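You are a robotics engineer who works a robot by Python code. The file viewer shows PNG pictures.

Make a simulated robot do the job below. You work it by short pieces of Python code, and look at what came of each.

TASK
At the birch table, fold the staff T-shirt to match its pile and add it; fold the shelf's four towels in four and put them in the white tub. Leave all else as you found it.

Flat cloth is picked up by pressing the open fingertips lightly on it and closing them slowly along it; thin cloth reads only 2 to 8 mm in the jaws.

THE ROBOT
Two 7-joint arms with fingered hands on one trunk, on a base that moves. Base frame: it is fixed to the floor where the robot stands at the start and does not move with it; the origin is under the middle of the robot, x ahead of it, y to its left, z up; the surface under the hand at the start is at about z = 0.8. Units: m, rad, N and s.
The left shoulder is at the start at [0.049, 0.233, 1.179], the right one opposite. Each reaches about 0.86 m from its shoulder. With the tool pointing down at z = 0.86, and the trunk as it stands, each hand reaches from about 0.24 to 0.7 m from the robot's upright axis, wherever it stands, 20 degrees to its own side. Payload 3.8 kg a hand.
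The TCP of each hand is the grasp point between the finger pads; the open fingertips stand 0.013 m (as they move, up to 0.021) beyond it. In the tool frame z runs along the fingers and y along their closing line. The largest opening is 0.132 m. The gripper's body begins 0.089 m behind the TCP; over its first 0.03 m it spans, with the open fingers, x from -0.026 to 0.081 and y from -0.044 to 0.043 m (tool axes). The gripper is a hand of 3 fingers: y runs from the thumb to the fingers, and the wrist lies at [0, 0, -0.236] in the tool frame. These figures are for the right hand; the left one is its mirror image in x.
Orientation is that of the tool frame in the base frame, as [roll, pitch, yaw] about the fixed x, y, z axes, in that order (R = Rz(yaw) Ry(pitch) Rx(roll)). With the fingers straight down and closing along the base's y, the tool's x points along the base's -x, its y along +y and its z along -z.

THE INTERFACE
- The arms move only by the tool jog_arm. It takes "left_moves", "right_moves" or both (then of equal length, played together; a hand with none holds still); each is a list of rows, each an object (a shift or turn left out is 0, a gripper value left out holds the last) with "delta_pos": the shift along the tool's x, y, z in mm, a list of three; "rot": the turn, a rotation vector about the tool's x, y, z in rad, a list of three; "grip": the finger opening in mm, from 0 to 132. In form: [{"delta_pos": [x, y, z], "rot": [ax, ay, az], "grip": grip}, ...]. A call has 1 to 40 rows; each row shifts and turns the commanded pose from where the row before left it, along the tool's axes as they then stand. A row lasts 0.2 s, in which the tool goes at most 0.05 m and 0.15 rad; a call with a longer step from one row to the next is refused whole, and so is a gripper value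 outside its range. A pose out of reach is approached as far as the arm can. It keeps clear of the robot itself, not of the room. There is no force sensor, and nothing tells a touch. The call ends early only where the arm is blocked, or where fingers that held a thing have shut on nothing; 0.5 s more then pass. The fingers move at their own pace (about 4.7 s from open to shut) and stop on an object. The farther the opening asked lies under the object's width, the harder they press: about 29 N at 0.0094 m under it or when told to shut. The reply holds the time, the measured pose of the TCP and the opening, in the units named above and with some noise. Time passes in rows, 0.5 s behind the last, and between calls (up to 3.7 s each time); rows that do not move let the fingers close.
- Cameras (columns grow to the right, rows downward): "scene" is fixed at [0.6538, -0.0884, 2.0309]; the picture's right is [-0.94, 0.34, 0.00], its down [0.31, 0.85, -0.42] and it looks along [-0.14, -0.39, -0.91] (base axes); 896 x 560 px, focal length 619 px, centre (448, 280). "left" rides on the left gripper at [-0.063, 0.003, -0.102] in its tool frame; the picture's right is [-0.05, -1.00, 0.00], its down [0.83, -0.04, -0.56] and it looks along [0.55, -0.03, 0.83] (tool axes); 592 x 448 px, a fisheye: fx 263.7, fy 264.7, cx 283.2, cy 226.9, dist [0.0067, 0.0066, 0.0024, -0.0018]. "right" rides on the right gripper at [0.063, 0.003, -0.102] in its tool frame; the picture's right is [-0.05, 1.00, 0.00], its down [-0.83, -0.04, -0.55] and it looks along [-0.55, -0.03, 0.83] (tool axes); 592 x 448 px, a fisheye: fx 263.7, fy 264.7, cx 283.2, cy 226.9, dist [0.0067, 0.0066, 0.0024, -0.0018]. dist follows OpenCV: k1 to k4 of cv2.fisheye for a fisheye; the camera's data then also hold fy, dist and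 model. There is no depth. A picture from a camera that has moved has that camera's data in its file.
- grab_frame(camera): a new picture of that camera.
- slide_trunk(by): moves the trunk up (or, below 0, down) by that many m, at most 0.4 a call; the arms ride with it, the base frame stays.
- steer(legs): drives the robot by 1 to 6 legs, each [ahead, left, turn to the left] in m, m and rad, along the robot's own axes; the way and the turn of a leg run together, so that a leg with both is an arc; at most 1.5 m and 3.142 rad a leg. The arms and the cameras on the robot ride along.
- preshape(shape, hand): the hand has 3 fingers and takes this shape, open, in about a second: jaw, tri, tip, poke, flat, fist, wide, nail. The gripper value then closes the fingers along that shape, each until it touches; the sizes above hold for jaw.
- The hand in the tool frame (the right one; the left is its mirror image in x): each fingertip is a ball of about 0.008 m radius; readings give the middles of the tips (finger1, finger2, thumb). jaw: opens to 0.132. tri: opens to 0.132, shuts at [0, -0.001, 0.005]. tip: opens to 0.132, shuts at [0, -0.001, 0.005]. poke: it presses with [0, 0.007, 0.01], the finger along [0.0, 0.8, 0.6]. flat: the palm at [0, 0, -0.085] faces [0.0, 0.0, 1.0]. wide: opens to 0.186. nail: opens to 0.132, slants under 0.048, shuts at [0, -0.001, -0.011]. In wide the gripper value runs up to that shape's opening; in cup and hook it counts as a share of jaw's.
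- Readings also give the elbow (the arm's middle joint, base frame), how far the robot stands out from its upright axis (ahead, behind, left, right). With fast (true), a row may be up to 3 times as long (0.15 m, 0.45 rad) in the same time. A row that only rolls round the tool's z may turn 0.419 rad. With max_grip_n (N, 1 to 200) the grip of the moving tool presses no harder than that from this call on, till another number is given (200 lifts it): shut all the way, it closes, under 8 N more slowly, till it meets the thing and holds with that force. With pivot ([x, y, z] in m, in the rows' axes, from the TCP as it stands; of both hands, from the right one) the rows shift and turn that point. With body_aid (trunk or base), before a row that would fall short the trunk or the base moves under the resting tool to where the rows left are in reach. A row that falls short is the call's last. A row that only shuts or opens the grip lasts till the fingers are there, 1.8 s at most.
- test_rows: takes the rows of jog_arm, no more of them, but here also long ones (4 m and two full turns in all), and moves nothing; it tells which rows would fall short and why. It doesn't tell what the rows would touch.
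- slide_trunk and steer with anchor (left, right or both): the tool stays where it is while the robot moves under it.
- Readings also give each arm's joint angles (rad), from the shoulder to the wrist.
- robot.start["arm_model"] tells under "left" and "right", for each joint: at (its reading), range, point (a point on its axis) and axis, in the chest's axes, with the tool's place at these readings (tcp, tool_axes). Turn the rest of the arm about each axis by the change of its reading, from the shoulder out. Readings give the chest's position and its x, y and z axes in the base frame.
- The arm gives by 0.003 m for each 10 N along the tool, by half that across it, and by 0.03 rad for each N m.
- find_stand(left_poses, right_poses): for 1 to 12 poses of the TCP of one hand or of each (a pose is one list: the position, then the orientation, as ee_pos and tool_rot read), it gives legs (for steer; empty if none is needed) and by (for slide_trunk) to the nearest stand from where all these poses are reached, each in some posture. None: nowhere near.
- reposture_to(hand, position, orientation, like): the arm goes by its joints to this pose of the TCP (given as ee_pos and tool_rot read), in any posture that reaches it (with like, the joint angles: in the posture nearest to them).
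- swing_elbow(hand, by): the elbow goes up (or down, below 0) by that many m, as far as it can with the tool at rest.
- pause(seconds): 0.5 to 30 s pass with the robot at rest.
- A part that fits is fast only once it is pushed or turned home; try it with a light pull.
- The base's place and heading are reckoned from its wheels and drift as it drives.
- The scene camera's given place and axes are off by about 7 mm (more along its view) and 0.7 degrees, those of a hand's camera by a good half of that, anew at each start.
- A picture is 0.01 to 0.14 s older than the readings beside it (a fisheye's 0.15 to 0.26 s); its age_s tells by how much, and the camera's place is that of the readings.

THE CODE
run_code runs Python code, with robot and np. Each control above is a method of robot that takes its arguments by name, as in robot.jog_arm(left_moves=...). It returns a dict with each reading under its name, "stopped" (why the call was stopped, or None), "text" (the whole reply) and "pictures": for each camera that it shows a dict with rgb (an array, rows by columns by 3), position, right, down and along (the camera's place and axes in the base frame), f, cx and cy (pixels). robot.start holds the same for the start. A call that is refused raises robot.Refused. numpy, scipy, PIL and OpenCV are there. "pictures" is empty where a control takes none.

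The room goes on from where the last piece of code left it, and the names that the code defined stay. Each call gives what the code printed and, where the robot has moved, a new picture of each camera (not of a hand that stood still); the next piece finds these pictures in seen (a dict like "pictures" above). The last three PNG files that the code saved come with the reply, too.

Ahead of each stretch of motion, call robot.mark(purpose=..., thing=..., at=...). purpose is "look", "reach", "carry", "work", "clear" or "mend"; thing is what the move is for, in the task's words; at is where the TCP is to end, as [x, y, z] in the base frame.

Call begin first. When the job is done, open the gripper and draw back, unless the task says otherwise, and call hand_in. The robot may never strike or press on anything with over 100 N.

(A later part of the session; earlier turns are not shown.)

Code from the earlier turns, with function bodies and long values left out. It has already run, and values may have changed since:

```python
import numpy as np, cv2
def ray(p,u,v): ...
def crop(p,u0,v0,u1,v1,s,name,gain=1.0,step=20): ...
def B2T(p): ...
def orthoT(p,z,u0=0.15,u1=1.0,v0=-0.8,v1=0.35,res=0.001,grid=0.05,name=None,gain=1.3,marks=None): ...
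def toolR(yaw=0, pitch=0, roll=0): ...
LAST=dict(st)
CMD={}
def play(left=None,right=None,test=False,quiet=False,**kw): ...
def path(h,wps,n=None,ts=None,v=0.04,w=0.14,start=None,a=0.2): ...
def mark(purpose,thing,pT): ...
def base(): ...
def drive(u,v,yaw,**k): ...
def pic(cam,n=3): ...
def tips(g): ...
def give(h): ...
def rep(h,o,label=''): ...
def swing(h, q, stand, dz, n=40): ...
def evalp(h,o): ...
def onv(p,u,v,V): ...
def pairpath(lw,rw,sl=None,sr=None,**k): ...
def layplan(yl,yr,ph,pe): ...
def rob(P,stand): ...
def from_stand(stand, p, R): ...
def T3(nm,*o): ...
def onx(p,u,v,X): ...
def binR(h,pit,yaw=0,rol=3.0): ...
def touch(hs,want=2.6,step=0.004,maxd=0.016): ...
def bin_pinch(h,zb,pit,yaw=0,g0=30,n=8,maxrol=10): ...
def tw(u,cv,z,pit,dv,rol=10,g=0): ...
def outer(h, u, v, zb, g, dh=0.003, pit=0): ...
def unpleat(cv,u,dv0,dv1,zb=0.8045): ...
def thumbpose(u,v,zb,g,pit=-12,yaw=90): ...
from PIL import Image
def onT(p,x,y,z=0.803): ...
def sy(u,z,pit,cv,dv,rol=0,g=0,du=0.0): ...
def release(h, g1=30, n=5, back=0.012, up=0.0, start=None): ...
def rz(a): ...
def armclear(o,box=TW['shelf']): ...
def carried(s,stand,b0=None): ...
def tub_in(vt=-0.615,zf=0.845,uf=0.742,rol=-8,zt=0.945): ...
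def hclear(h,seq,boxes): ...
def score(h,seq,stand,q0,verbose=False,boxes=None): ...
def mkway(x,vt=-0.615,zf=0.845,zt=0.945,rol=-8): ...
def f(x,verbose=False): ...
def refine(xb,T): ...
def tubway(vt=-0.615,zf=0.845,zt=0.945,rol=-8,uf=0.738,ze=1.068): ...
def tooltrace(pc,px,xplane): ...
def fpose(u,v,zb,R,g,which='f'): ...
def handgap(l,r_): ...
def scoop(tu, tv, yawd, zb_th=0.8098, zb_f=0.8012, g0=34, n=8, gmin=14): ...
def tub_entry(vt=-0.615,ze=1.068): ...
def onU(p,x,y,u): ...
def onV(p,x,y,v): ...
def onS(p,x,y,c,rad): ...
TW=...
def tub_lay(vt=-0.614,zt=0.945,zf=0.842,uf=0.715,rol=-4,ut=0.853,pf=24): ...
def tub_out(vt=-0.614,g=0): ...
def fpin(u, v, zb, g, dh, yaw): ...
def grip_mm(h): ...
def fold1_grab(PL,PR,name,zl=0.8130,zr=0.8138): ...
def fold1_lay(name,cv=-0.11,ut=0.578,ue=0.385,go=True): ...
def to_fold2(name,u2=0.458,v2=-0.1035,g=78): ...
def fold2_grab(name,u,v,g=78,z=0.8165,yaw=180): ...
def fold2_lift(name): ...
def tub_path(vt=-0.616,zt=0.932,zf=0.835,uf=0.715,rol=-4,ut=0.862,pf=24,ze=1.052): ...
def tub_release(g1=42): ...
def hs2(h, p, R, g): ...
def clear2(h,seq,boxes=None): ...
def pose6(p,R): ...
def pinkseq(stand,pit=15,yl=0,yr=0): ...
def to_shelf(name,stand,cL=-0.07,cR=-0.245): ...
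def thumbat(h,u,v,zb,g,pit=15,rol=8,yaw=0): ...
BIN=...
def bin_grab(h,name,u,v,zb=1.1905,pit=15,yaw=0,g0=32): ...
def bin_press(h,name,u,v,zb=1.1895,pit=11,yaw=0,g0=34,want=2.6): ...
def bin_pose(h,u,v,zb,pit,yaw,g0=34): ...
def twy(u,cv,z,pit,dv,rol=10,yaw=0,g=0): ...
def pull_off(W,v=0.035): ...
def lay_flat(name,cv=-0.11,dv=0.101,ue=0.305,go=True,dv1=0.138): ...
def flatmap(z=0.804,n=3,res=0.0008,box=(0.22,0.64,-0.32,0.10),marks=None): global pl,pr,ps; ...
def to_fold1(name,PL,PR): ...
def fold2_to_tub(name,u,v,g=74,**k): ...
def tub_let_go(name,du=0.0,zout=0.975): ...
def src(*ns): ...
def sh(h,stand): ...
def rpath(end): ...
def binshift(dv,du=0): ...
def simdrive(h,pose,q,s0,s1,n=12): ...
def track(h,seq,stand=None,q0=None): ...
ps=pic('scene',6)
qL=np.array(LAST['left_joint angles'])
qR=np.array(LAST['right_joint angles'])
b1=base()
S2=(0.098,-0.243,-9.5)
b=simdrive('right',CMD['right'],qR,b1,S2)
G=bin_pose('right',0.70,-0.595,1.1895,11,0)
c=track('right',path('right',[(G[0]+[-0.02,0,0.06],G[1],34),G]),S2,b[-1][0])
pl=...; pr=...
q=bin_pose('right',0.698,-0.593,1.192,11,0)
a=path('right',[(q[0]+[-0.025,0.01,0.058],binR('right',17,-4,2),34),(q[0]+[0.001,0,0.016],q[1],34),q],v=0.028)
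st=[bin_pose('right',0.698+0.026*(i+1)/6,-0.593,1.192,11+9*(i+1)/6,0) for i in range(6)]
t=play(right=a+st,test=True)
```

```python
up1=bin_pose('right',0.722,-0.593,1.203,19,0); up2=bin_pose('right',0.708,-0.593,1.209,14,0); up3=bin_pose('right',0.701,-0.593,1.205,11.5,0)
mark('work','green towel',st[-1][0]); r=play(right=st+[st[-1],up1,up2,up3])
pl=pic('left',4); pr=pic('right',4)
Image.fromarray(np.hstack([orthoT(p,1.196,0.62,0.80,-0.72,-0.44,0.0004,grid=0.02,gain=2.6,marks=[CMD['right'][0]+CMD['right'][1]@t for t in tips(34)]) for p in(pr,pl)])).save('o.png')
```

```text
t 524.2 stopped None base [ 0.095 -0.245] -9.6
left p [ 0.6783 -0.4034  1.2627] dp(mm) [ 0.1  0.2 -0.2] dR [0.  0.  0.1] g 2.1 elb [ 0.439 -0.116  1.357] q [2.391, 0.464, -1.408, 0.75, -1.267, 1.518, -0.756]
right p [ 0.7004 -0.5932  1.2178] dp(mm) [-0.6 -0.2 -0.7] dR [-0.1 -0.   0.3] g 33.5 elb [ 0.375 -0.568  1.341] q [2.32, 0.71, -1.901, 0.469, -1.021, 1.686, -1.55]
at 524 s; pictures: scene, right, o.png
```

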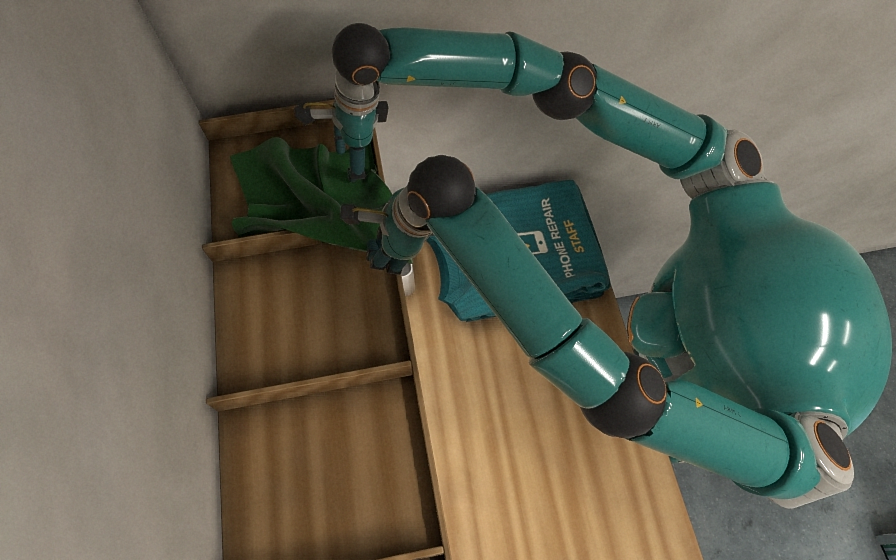

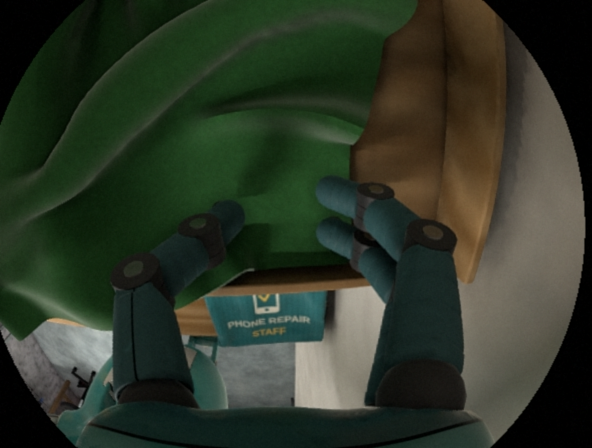

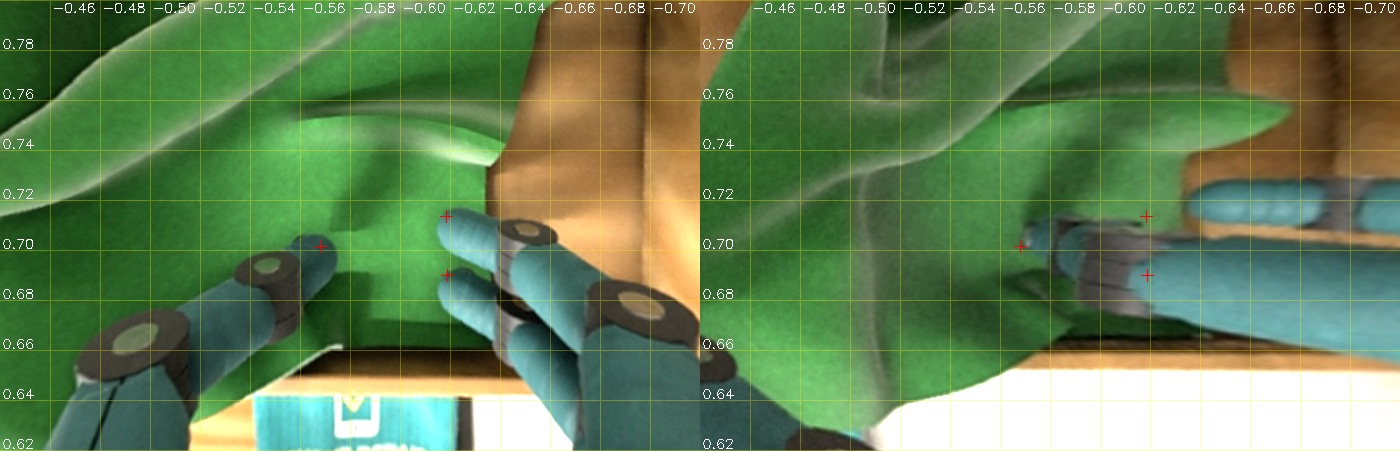

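```python
q=bin_pose('right',0.699,-0.593,1.1897,11,0)
mark('reach','green towel',q[0]); play(right=path('right',[q],n=3),quiet=True); gv=give('right'); print('give',gv)
if gv>2.4:
    mark('work','green towel',q[0]); r=play(right=bin_pinch('right',1.1892,11,0,g0=34,n=9,maxrol=8)[1:-1]); print(LAST['right_fingertips'])
    pr=pic('right',3); crop(pr,180,120,420,320,4,'a.png',gain=2.6)
```

```text
give 3.885497112099623
t 527.6 stopped None base [ 0.095 -0.245] -9.6
left p [ 0.6779 -0.4034  1.2627] dp(mm) [-0.3  0.2 -0.2] dR [0.  0.  0.1] g 2.1 elb [ 0.439 -0.116  1.357] q [2.391, 0.464, -1.408, 0.75, -1.267, 1.518, -0.756]
right p [ 0.6981 -0.5797  1.2044] dp(mm) [-0.9 -1.6  1.8] dR [-0.2  0.2 -0.1] g 11.3 elb [ 0.369 -0.572  1.348] q [2.344, 0.728, -1.925, 0.637, -1.068, 1.639, -1.442]
[[0.0124, 0.0104, 0.0045], [-0.0116, 0.0105, 0.0035], [0.0008, -0.0068, -0.0008]]
at 528 s; pictures: scene, right, a.png
```

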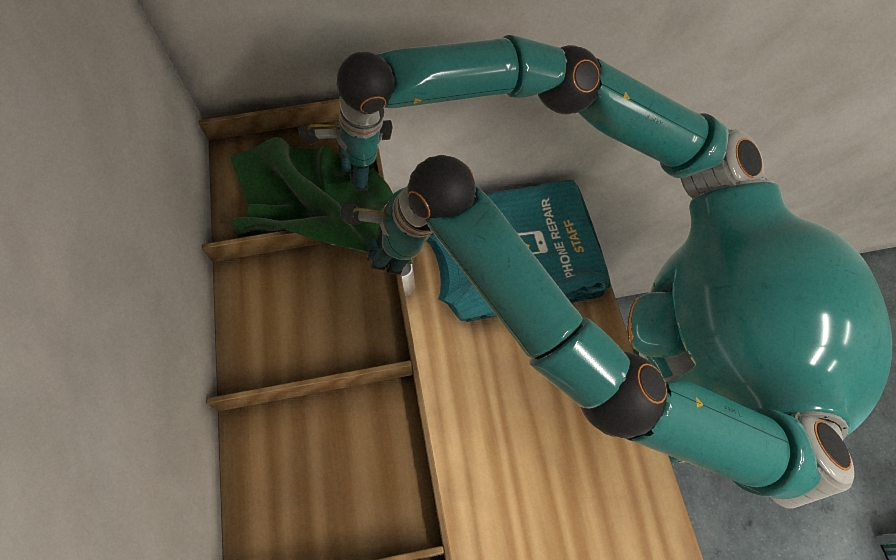

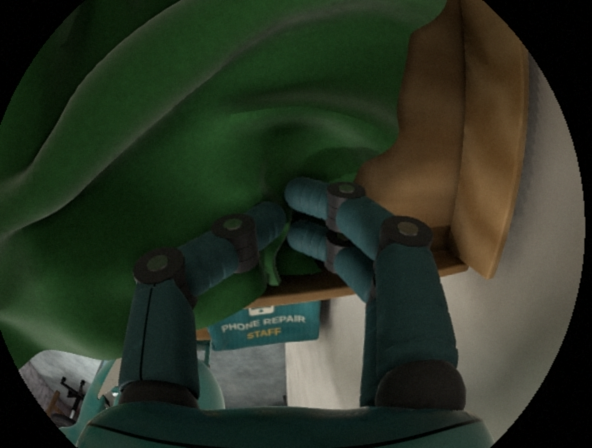

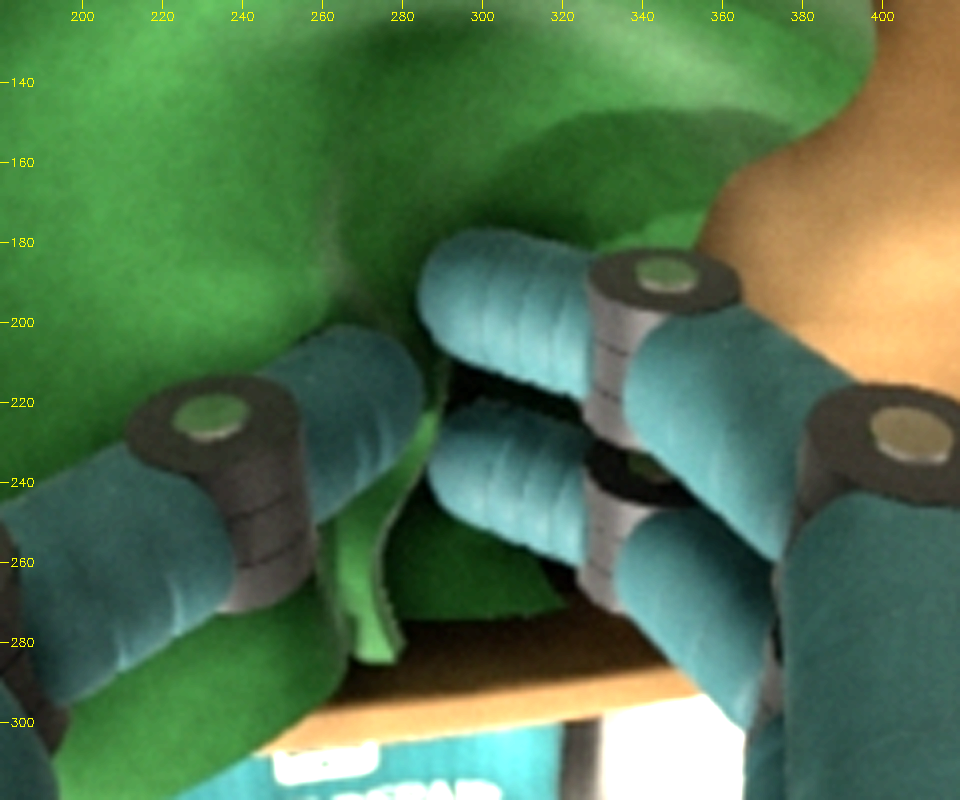

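```python
for W in [[twy(0.682,-0.482,1.266,20,0.092,8,-6),twy(0.605,-0.425,1.296,15,0.096,10,-8),twy(0.51,-0.32,1.262,0,0.097,10,-10),twy(0.45,-0.205,1.135,-14,0.098,10,-10)],
          [twy(0.682,-0.482,1.266,19,0.092,8,-6),twy(0.61,-0.435,1.296,12,0.096,6,-8),twy(0.515,-0.33,1.262,-3,0.097,8,-10),twy(0.45,-0.205,1.135,-14,0.098,10,-10)]]:
    l,r_=pull_off(W); print([round(x[2][3][1],3) for x in track('right',r_)])
```

```text
gap 0.087
left 20 {'lip': (0.029, 0, 5), 'd0': (0.119, 19, 4), 'd1': (0.079, 7, 9), 'd2': (0.054, 0, 14), 'd3': (0.272, 0, 15)}
right 20 {'lip': (0.013, 0, 10), 'd0': (0.319, 19, 15), 'd1': (0.143, 19, 4), 'd2': (0.044, 0, 15), 'd3': (0.077, 0, 11)}
    left maxerr 0.0002 elb vmin -0.17 zmin 1.3 end elb [0.4  0.18 1.3 ] wr vmin -0.348 margins [0.52 0.69 1.11 0.33 1.59 0.2  2.15]
    right maxerr 0.0001 elb vmin -0.651 zmin 1.36 end elb [ 0.32 -0.6   1.4 ] wr vmin -0.594 margins [0.3  1.19 0.66 0.66 1.82 0.37 1.61]
[np.float64(-0.586), np.float64(-0.609), np.float64(-0.637), np.float64(-0.641), np.float64(-0.645), np.float64(-0.65), np.float64(-0.651), np.float64(-0.65), np.float64(-0.649), np.float64(-0.647), np.float64(-0.643), np.float64(-0.638), np.float64(-0.634), np.float64(-0.63), np.float64(-0.625), np.float64(-0.619), np.float64(-0.611), np.float64(-0.604), np.float64(-0.599), np.float64(-0.596)]
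gap 0.087
left 20 {'lip': (0.029, 0, 5), 'd0': (0.119, 19, 4), 'd1': (0.081, 7, 10), 'd2': (0.054, 0, 14), 'd3': (0.272, 0, 15)}
right 20 {'lip': (0.013, 0, 10), 'd0': (0.319, 19, 15), 'd1': (0.143, 19, 4), 'd2': (0.044, 0, 15), 'd3': (0.077, 0, 11)}
    left maxerr 0.0021 elb vmin -0.193 zmin 1.3 end elb [0.4  0.18 1.3 ] wr vmin -0.348 margins [0.5  0.61 1.11 0.16 1.59 0.14 2.06]
    right maxerr 0.0001 elb vmin -0.636 zmin 1.36 end elb [ 0.32 -0.6   1.4 ] wr vmin -0.593 margins [0.32 1.18 0.66 0.65 1.82 0.29 1.6 ]
[np.float64(-0.585), np.float64(-0.606), np.float64(-0.631), np.float64(-0.63), np.float64(-0.631), np.float64(-0.633), np.float64(-0.634), np.float64(-0.636), np.float64(-0.636), np.float64(-0.635), np.float64(-0.633), np.float64(-0.63), np.float64(-0.628), np.float64(-0.625), np.float64(-0.621), np.float64(-0.616), np.float64(-0.61), np.float64(-0.604), np.float64(-0.599), np.float64(-0.596)]
at 528 s; pictures: none, as the robot has not moved
```

```python
W=[twy(0.682,-0.482,1.266,20,0.092,8,-6),twy(0.607,-0.428,1.296,14,0.096,8,-8),twy(0.512,-0.323,1.262,-1,0.097,9,-10),twy(0.45,-0.205,1.135,-14,0.098,10,-10)]
l,r_=pull_off(W,v=0.033)
t=play(left=l,right=r_,test=True)
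if 'every row' in t['text']:
    mark('carry','green towel',r_[-1][0]); r=play(left=l,right=r_)
```

```text
gap 0.087
left 20 {'lip': (0.029, 0, 5), 'd0': (0.119, 19, 4), 'd1': (0.079, 7, 9), 'd2': (0.054, 0, 14), 'd3': (0.272, 0, 15)}
right 20 {'lip': (0.013, 0, 10), 'd0': (0.319, 19, 15), 'd1': (0.143, 19, 4), 'd2': (0.044, 0, 15), 'd3': (0.077, 0, 11)}
    left maxerr 0.0002 elb vmin -0.173 zmin 1.3 end elb [0.4  0.18 1.3 ] wr vmin -0.348 margins [0.52 0.68 1.11 0.3  1.59 0.18 2.14]
    right maxerr 0.0001 elb vmin -0.643 zmin 1.36 end elb [ 0.32 -0.6   1.4 ] wr vmin -0.593 margins [0.31 1.19 0.66 0.66 1.82 0.34 1.61]
test 20 rows, step 1 : every row is in reach
left fingertips at the last pose, as now bent (base frame): [[0.453, -0.188, 1.131], [0.433, -0.173, 1.133], [0.442, -0.185, 1.136]]
right fingertips at the last pose, as now bent (base frame): [[0.384, -0.381, 1.127], [0.361, -0.374, 1.133], [0.379, -0.363, 1.136]]
t 532.5 stopped None base [ 0.095 -0.245] -9.6
left p [ 0.4663 -0.1082  1.1345] dp(mm) [-0.8  0.3 -0.5] dR [-0.  -0.2  0.4] g 0.0 elb [0.401 0.185 1.298] q [2.047, 1.424, -1.283, 1.967, -0.805, 1.705, -0.506]
right p [ 0.4326 -0.3017  1.1348] dp(mm) [-0.3 -0.2 -0.2] dR [ 0.2 -0.  -0.2] g 10.9 elb [ 0.311 -0.593  1.407] q [2.566, 0.874, -1.836, 1.777, -0.518, 1.281, -0.463]
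at 533 s; pictures: scene, right, left
```

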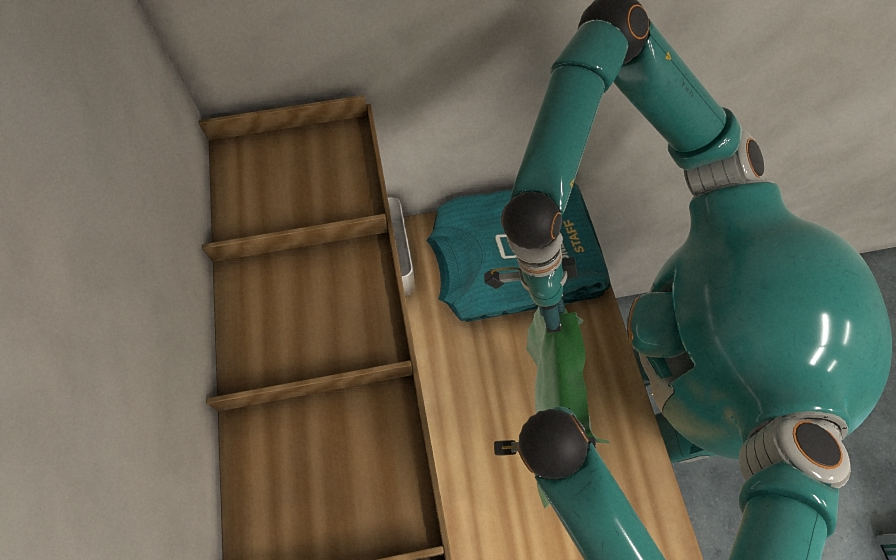

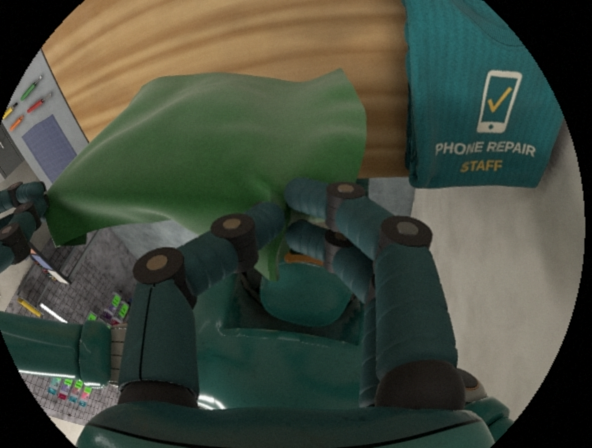

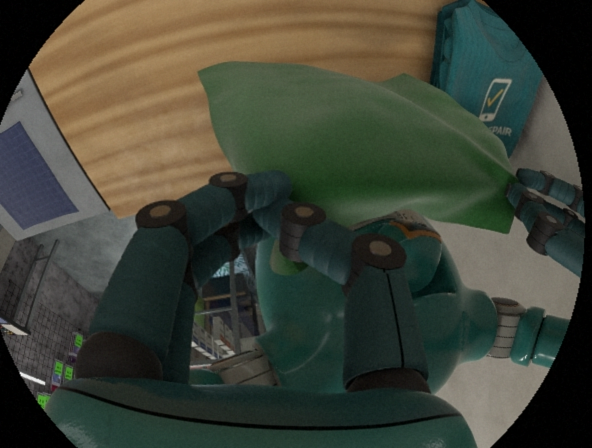

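```python
print(LAST['left_fingertips'])
mark('carry','green towel',CMD['right'][0]); r=drive(0,-0.12,0,anchor='both')
for h in('left','right'): CMD[h]=(CMD[h][0],CMD[h][1],0)
print(LAST['left_fingertips'])
pr=pic('right',3); pl=pic('left',3); crop(pr,0,130,160,290,5,'a.png',gain=2.4); crop(pl,180,140,380,300,4,'b.png',gain=2.4)
```

```text
[[-0.012, -0.0001, 0.0011], [0.0114, 0.006, 0.0051], [0.0005, 0.0012, -0.0016]]
t 537.6 stopped None base [ 0.008 -0.122] -0.2
left p [ 0.4686 -0.1091  1.1349] dp(mm) [0. 0. 0.] dR [0. 0. 0.] g 0.0 elb [0.353 0.151 1.3  ] q [2.133, 0.682, -1.358, 1.192, -0.925, 1.777, -0.71]
right p [ 0.434  -0.302   1.1353] dp(mm) [0. 0. 0.] dR [0. 0. 0.] g 10.6 elb [ 0.245 -0.533  1.368] q [2.466, 1.213, -1.97, 1.63, -0.661, 1.508, -0.703]
[[-0.012, -0.0001, 0.0011], [0.0114, 0.006, 0.0051], [0.0005, 0.0012, -0.0016]]
at 540 s; pictures: scene, a.png, b.png
```

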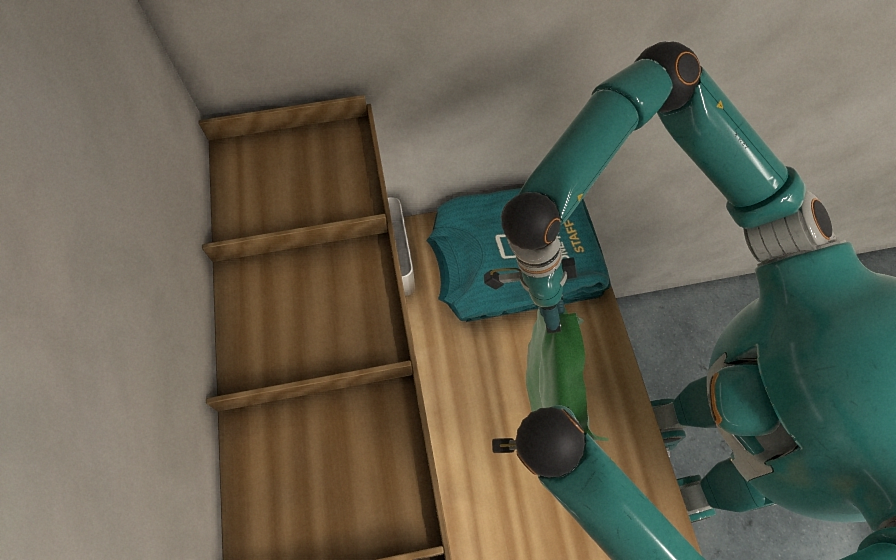

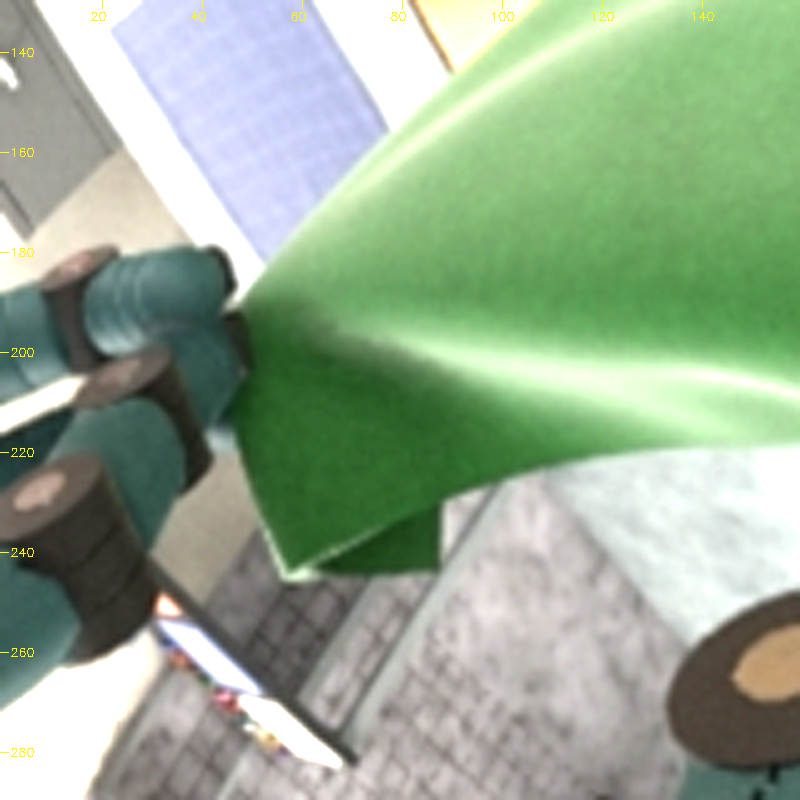

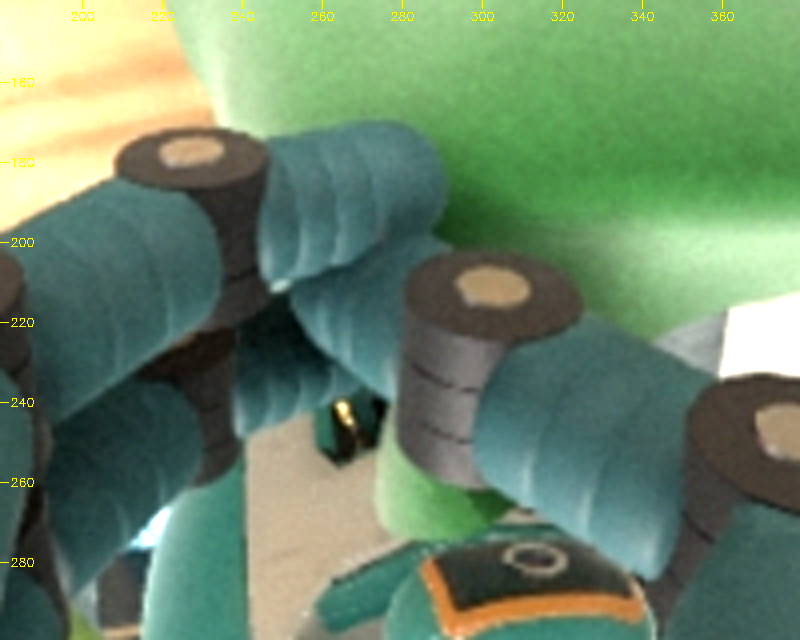

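```python
cv=-0.102; dv=0.100
def tw2(u,cv,z,pit,dv,rl,rr): return ([u,cv+dv,z],toolR(0,pit,-rl),0),([u,cv-dv,z],toolR(180,pit,rr),0)
W=[tw(0.53,cv-0.02,1.115,10,0.099,10),tw(0.588,cv,1.068,22,dv,10),tw(0.555,cv,1.015,18,dv,10),tw(0.455,cv,0.925,8,dv,8),tw2(0.348,cv+0.006,0.866,1,dv,0,4),tw2(0.319,cv-0.001,0.84,-1,dv,-4,2),tw2(0.305,cv-0.01,0.8195,-1,dv-0.002,-3,0)]
l,r_=pairpath([w[0] for w in W],[w[1] for w in W],v=0.03,a=0.15)
rep('left',track('left',l)); rep('right',track('right',r_)); clear2('left',l,{'shelf':TW['shelf']}); clear2('right',r_,{'shelf':TW['shelf']})
t=play(left=l,right=r_,test=True)
if 'every row' in t['text']:
    mark('carry','green towel',r_[-1][0]); r=play(left=l,right=r_); flatmap()
```

```text
left maxerr 0.0001 elb vmin 0.161 zmin 1.18 end elb [0.35 0.24 1.18] wr vmin -0.071 margins [0.84 1.11 0.82 0.23 1.05 0.25 2.3 ]
    right maxerr 0.0001 elb vmin -0.528 zmin 1.31 end elb [ 0.35 -0.36  1.31] wr vmin -0.344 margins [0.5  0.98 0.25 0.26 1.15 0.52 2.3 ]
left 27 {'shelf': (0.018, 8, 4)}
right 27 {'shelf': (0.018, 8, 4)}
test 27 rows, step 1 : every row is in reach
left fingertips at the last pose, as now bent (base frame): [[0.311, -0.066, 0.818], [0.288, -0.056, 0.815], [0.299, -0.063, 0.821]]
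right fingertips at the last pose, as now bent (base frame): [[0.277, -0.269, 0.815], [0.253, -0.265, 0.817], [0.268, -0.251, 0.818]]
t 545.6 stopped None base [ 0.008 -0.122] -0.2
left p [ 0.3056 -0.0139  0.8198] dp(mm) [0.6 0.1 0.3] dR [-0.  -0.1 -0. ] g 0.0 elb [0.352 0.245 1.175] q [1.71, 0.86, -1.73, 2.281, -1.817, 1.23, 0.251]
right p [ 0.3055 -0.2098  0.8203] dp(mm) [0.5 0.2 0.8] dR [ 0.3 -0.1 -0.1] g 6.3 elb [ 0.352 -0.385  1.296] q [2.199, 0.634, -2.244, 2.258, -1.726, 0.644, 0.391]
at 546 s; pictures: scene, right, left, o.png
```

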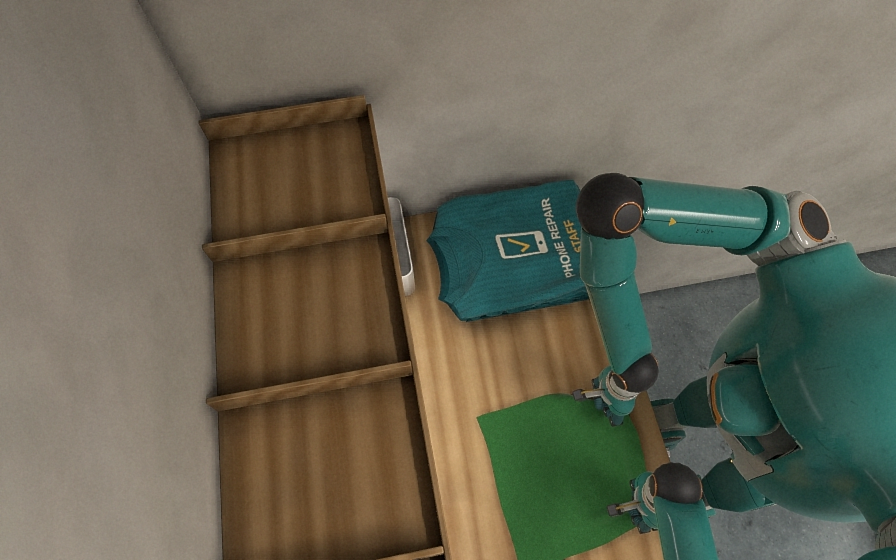

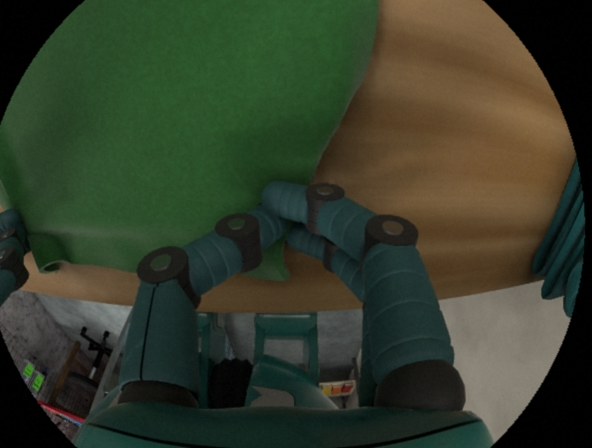

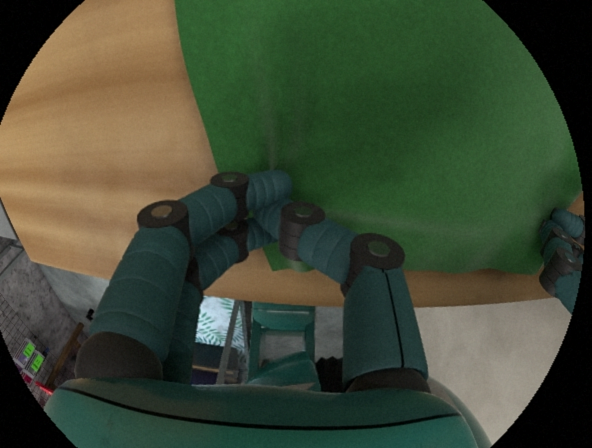

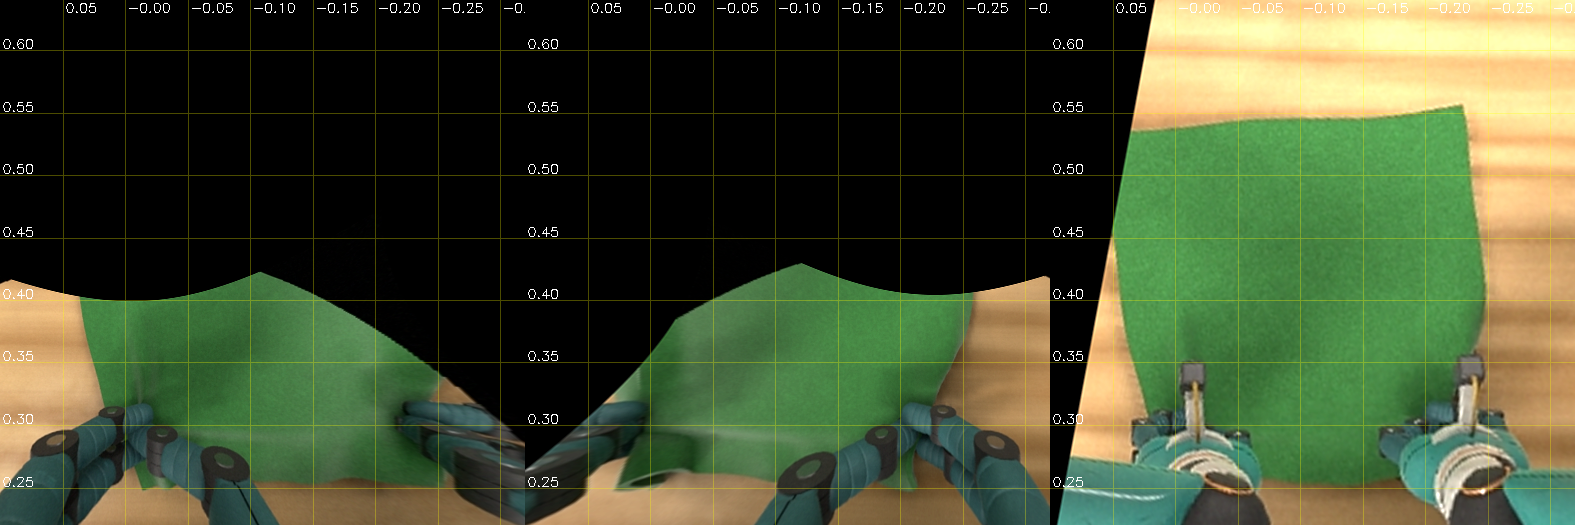

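```python
cv=-0.112; dv=0.098; ue=0.305; l=[]; r_=[]
gs=[13,18,24,30,36,40]
for i,g in enumerate(gs):
    f=(i+1)/len(gs); dh=np.interp(g,[10,40],[0.002,0.009])
    l.append(outer('left',ue,cv+dv+0.011+0.026*f,0.8025,g,dh)); r_.append(outer('right',ue,cv-dv-0.011-0.033*f,0.8032,g,dh))
mark('clear','green towel',r_[-1][0]); r=play(left=l,right=r_); flatmap()
```

```text
t 547.3 stopped None base [ 0.008 -0.122] -0.2
left p [ 0.3054 -0.0052  0.8215] dp(mm) [ 0.4 -0.9  2.2] dR [ 0.4 -0.1 -0.3] g 46.0 elb [0.32  0.302 1.174] q [1.627, 1.052, -1.716, 2.368, -1.923, 1.054, 0.159]
right p [ 0.3048 -0.2269  0.8194] dp(mm) [-0.2 -0.2 -0.6] dR [-0.1  0.  -0.2] g 42.3 elb [ 0.343 -0.458  1.275] q [2.089, 0.841, -2.232, 2.339, -1.95, 0.625, 0.401]
at 548 s; pictures: scene, right, left, o.png
```

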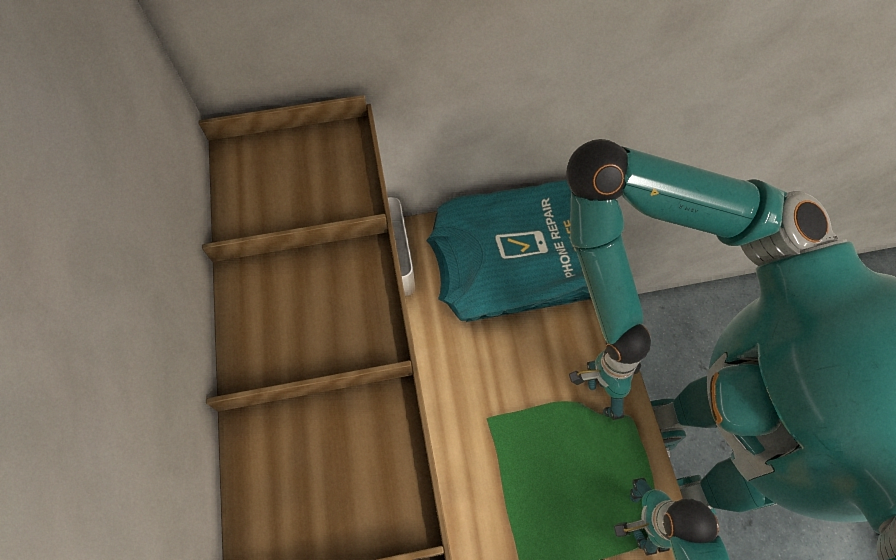

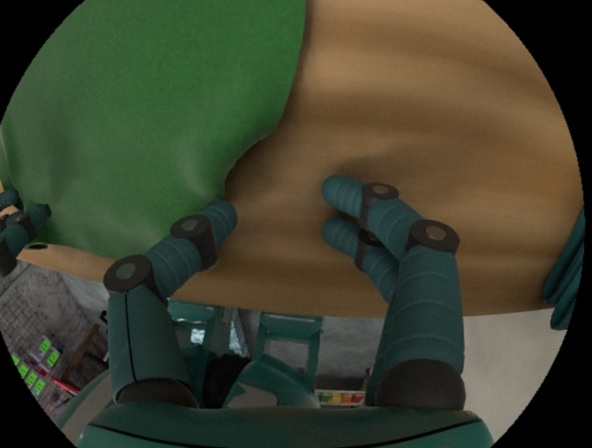

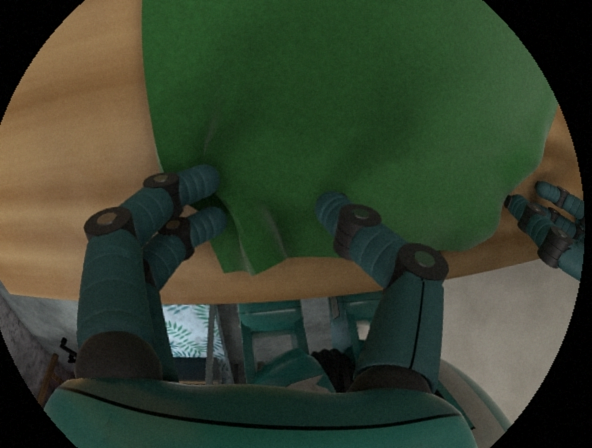

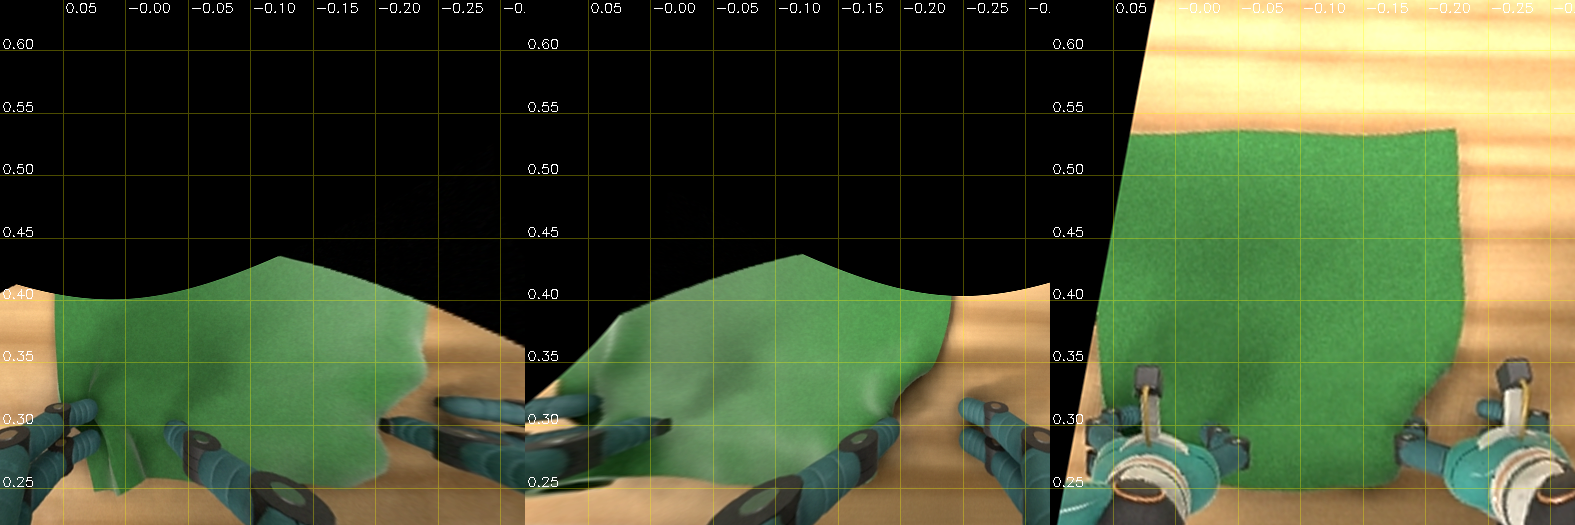

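```python
crop(pr,20,80,320,300,4,'a.png',gain=2.0); crop(pl,140,130,340,300,5,'b.png',gain=2.0); crop(pl,420,120,592,280,5,'c.png',gain=2.0)
```

```text
at 548 s; pictures: a.png, b.png, c.png
```

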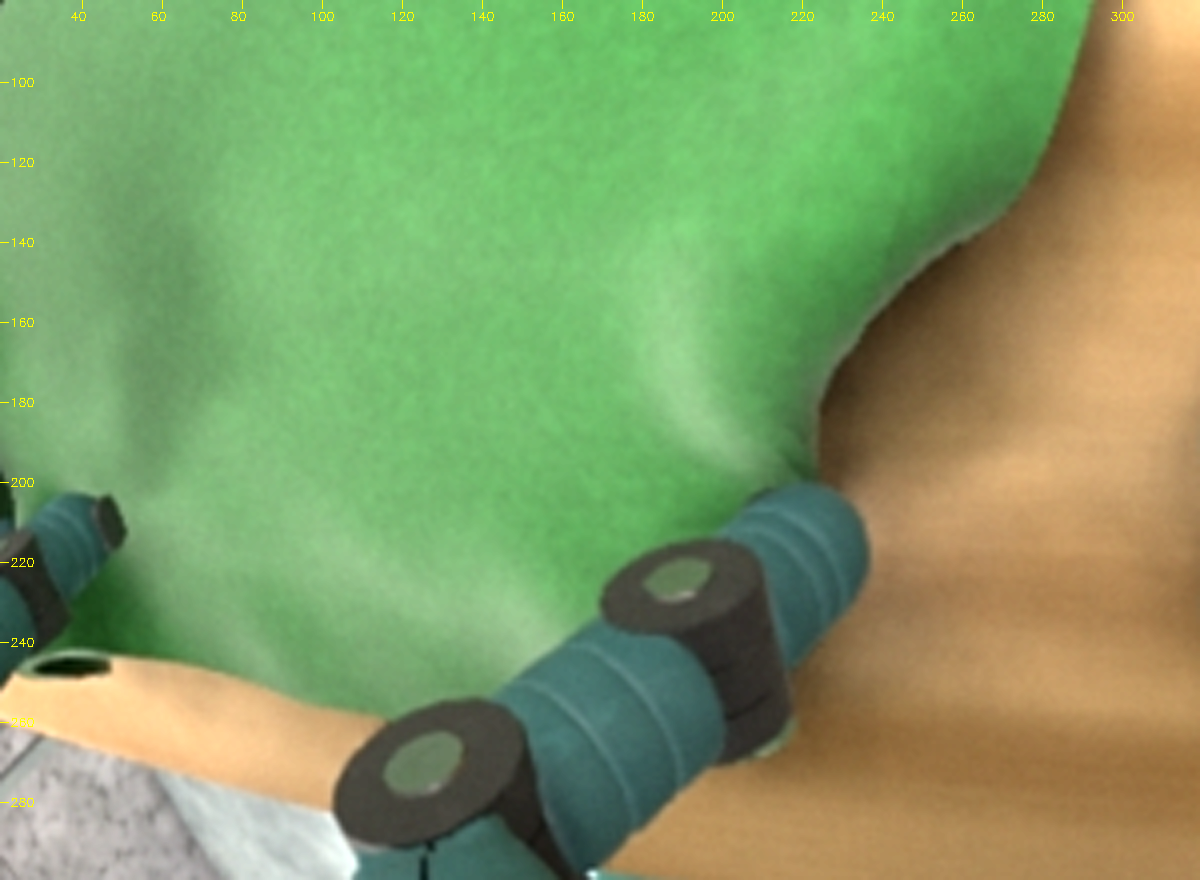

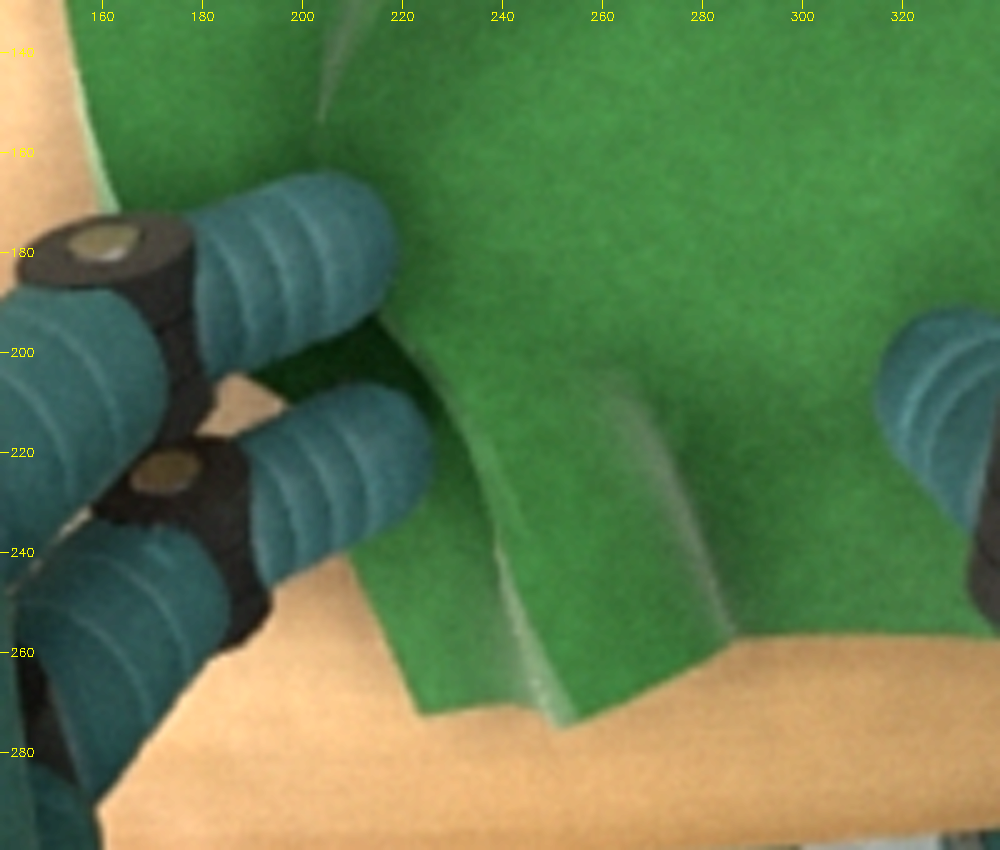

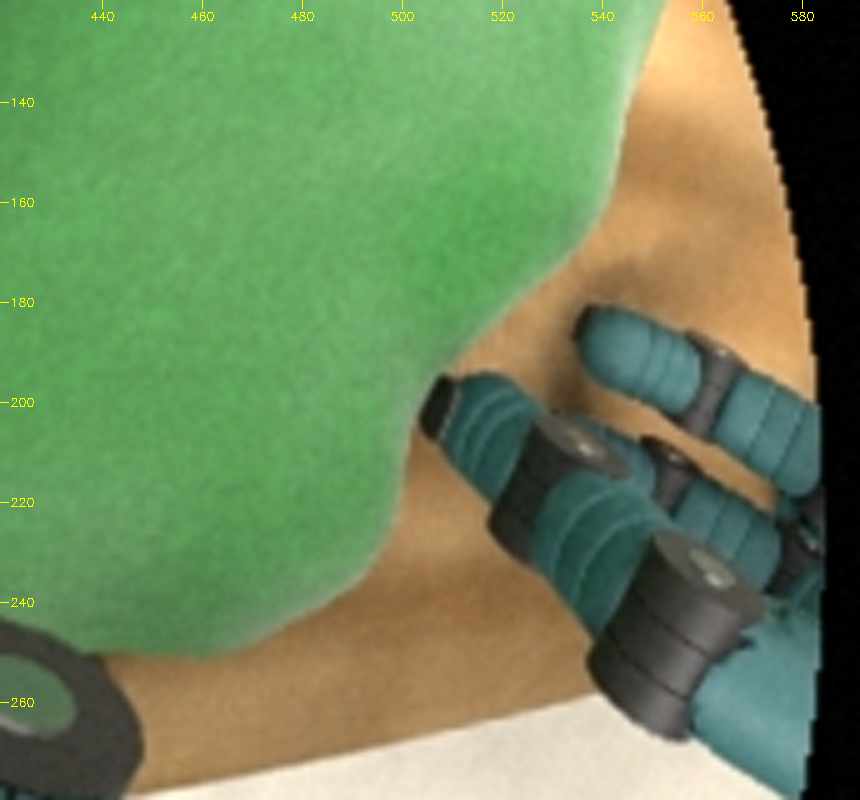

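```python
def ftip(u,v,zb,g=8,dh=0.004): return outer('right',u,v,zb,g,dh)
A=np.array([0.322,-0.132]); B=np.array([0.352,-0.082])
a=path('right',[(CMD['right'][0]+[0.002,0.004,0.022],CMD['right'][1],32),ftip(0.315,-0.17,0.838,16),ftip(*A,0.816),ftip(*A,0.8025)],v=0.025)
b=[ftip(*(A+(B-A)*(i+1)/9),0.8025) for i in range(9)]
c=[ftip(*B,0.8025),ftip(B[0]-0.002,B[1]-0.004,0.816),ftip(B[0]-0.012,B[1]-0.025,0.835,10),ftip(B[0]-0.025,B[1]-0.05,0.845,12)]
r_=a+b+c; print('gap',handgap([CMD['left']]*len(r_),r_)); rep('right',track('right',r_))
t=play(right=r_,test=True)
if 'every row' in t['text']:
    mark('mend','green towel',a[-1][0]); play(right=a,quiet=True); print('give',give('right'))
    touch(['right'],want=1.8,step=0.002,maxd=0.004); dz=CMD['right'][0][2]-a[-1][0][2]; print(dz)
    b=[(p+[0,0,dz],R,g) for p,R,g in b]; c[0]=b[-1]
    r=play(right=b+c); flatmap()
```

```text
gap 0.014
    right maxerr 0.0003 elb vmin -0.459 zmin 1.25 end elb [ 0.35 -0.36  1.3 ] wr vmin -0.261 margins [0.76 0.82 0.33 0.16 0.95 1.3  2.6 ]
test 22 rows, step 1 : every row is in reach
right fingertips at the last pose, as now bent (base frame): [[0.31, -0.2, 0.85], [0.287, -0.196, 0.851], [0.308, -0.141, 0.859]]
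give 0.49248079682973067
[('right', np.float64(0.8148), np.float64(2.1))]
-0.0020000000000000018
t 553.9 stopped None base [ 0.008 -0.122] -0.2
left p [ 0.3053 -0.0044  0.8216] dp(mm) [ 0.3 -0.1  2.3] dR [ 0.3 -0.3 -0.3] g 40.1 elb [0.319 0.303 1.176] q [1.639, 1.058, -1.726, 2.375, -1.927, 1.045, 0.168]
right p [ 0.3269 -0.1187  0.8599] dp(mm) [-0.1 -0.3  0.6] dR [ 0.3 -0.  -0.1] g 11.1 elb [ 0.353 -0.366  1.297] q [2.199, 0.586, -2.025, 2.124, -1.534, 0.7, 0.293]
at 554 s; pictures: scene, right, left, o.png
```

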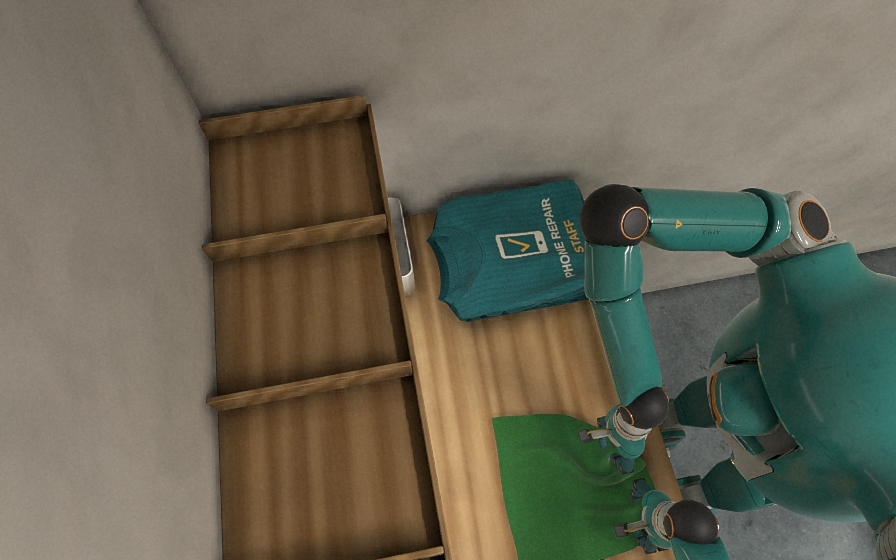

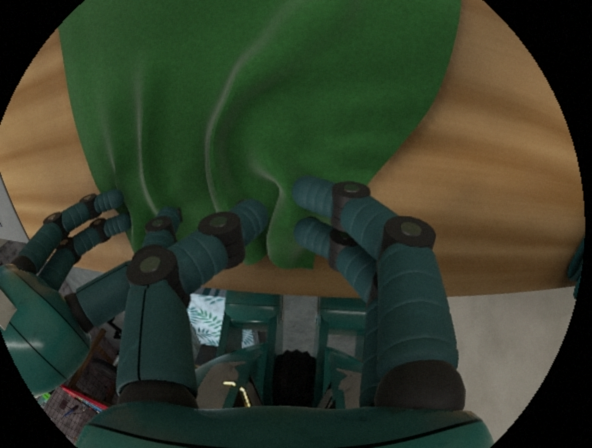

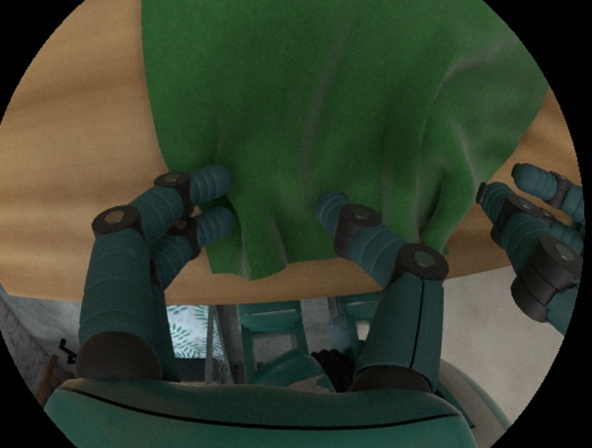

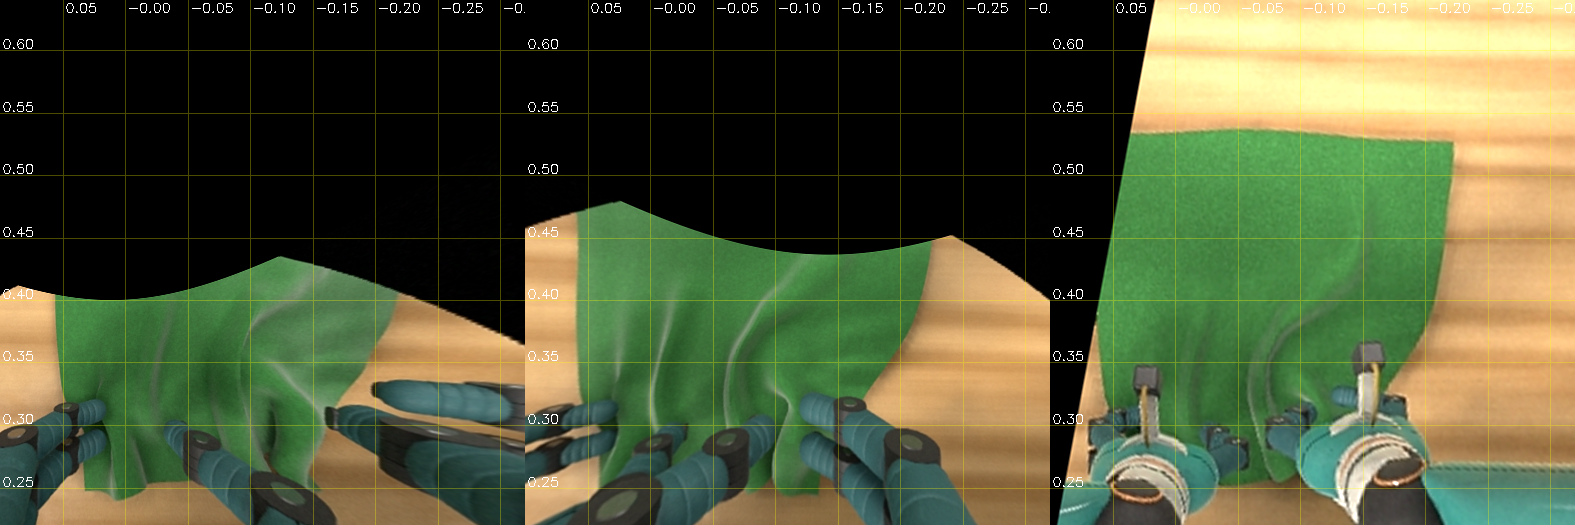

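```python
crop(pr,200,130,420,300,5,'a.png',gain=2.0); crop(pl,370,110,560,290,5,'b.png',gain=2.0)
Image.fromarray(np.hstack([orthoT(p,0.805,0.22,0.42,-0.24,0.08,0.00045,grid=0.02,gain=1.8) for p in(pl,pr)])).save('c.png')
```

```text
at 554 s; pictures: a.png, b.png, c.png
```

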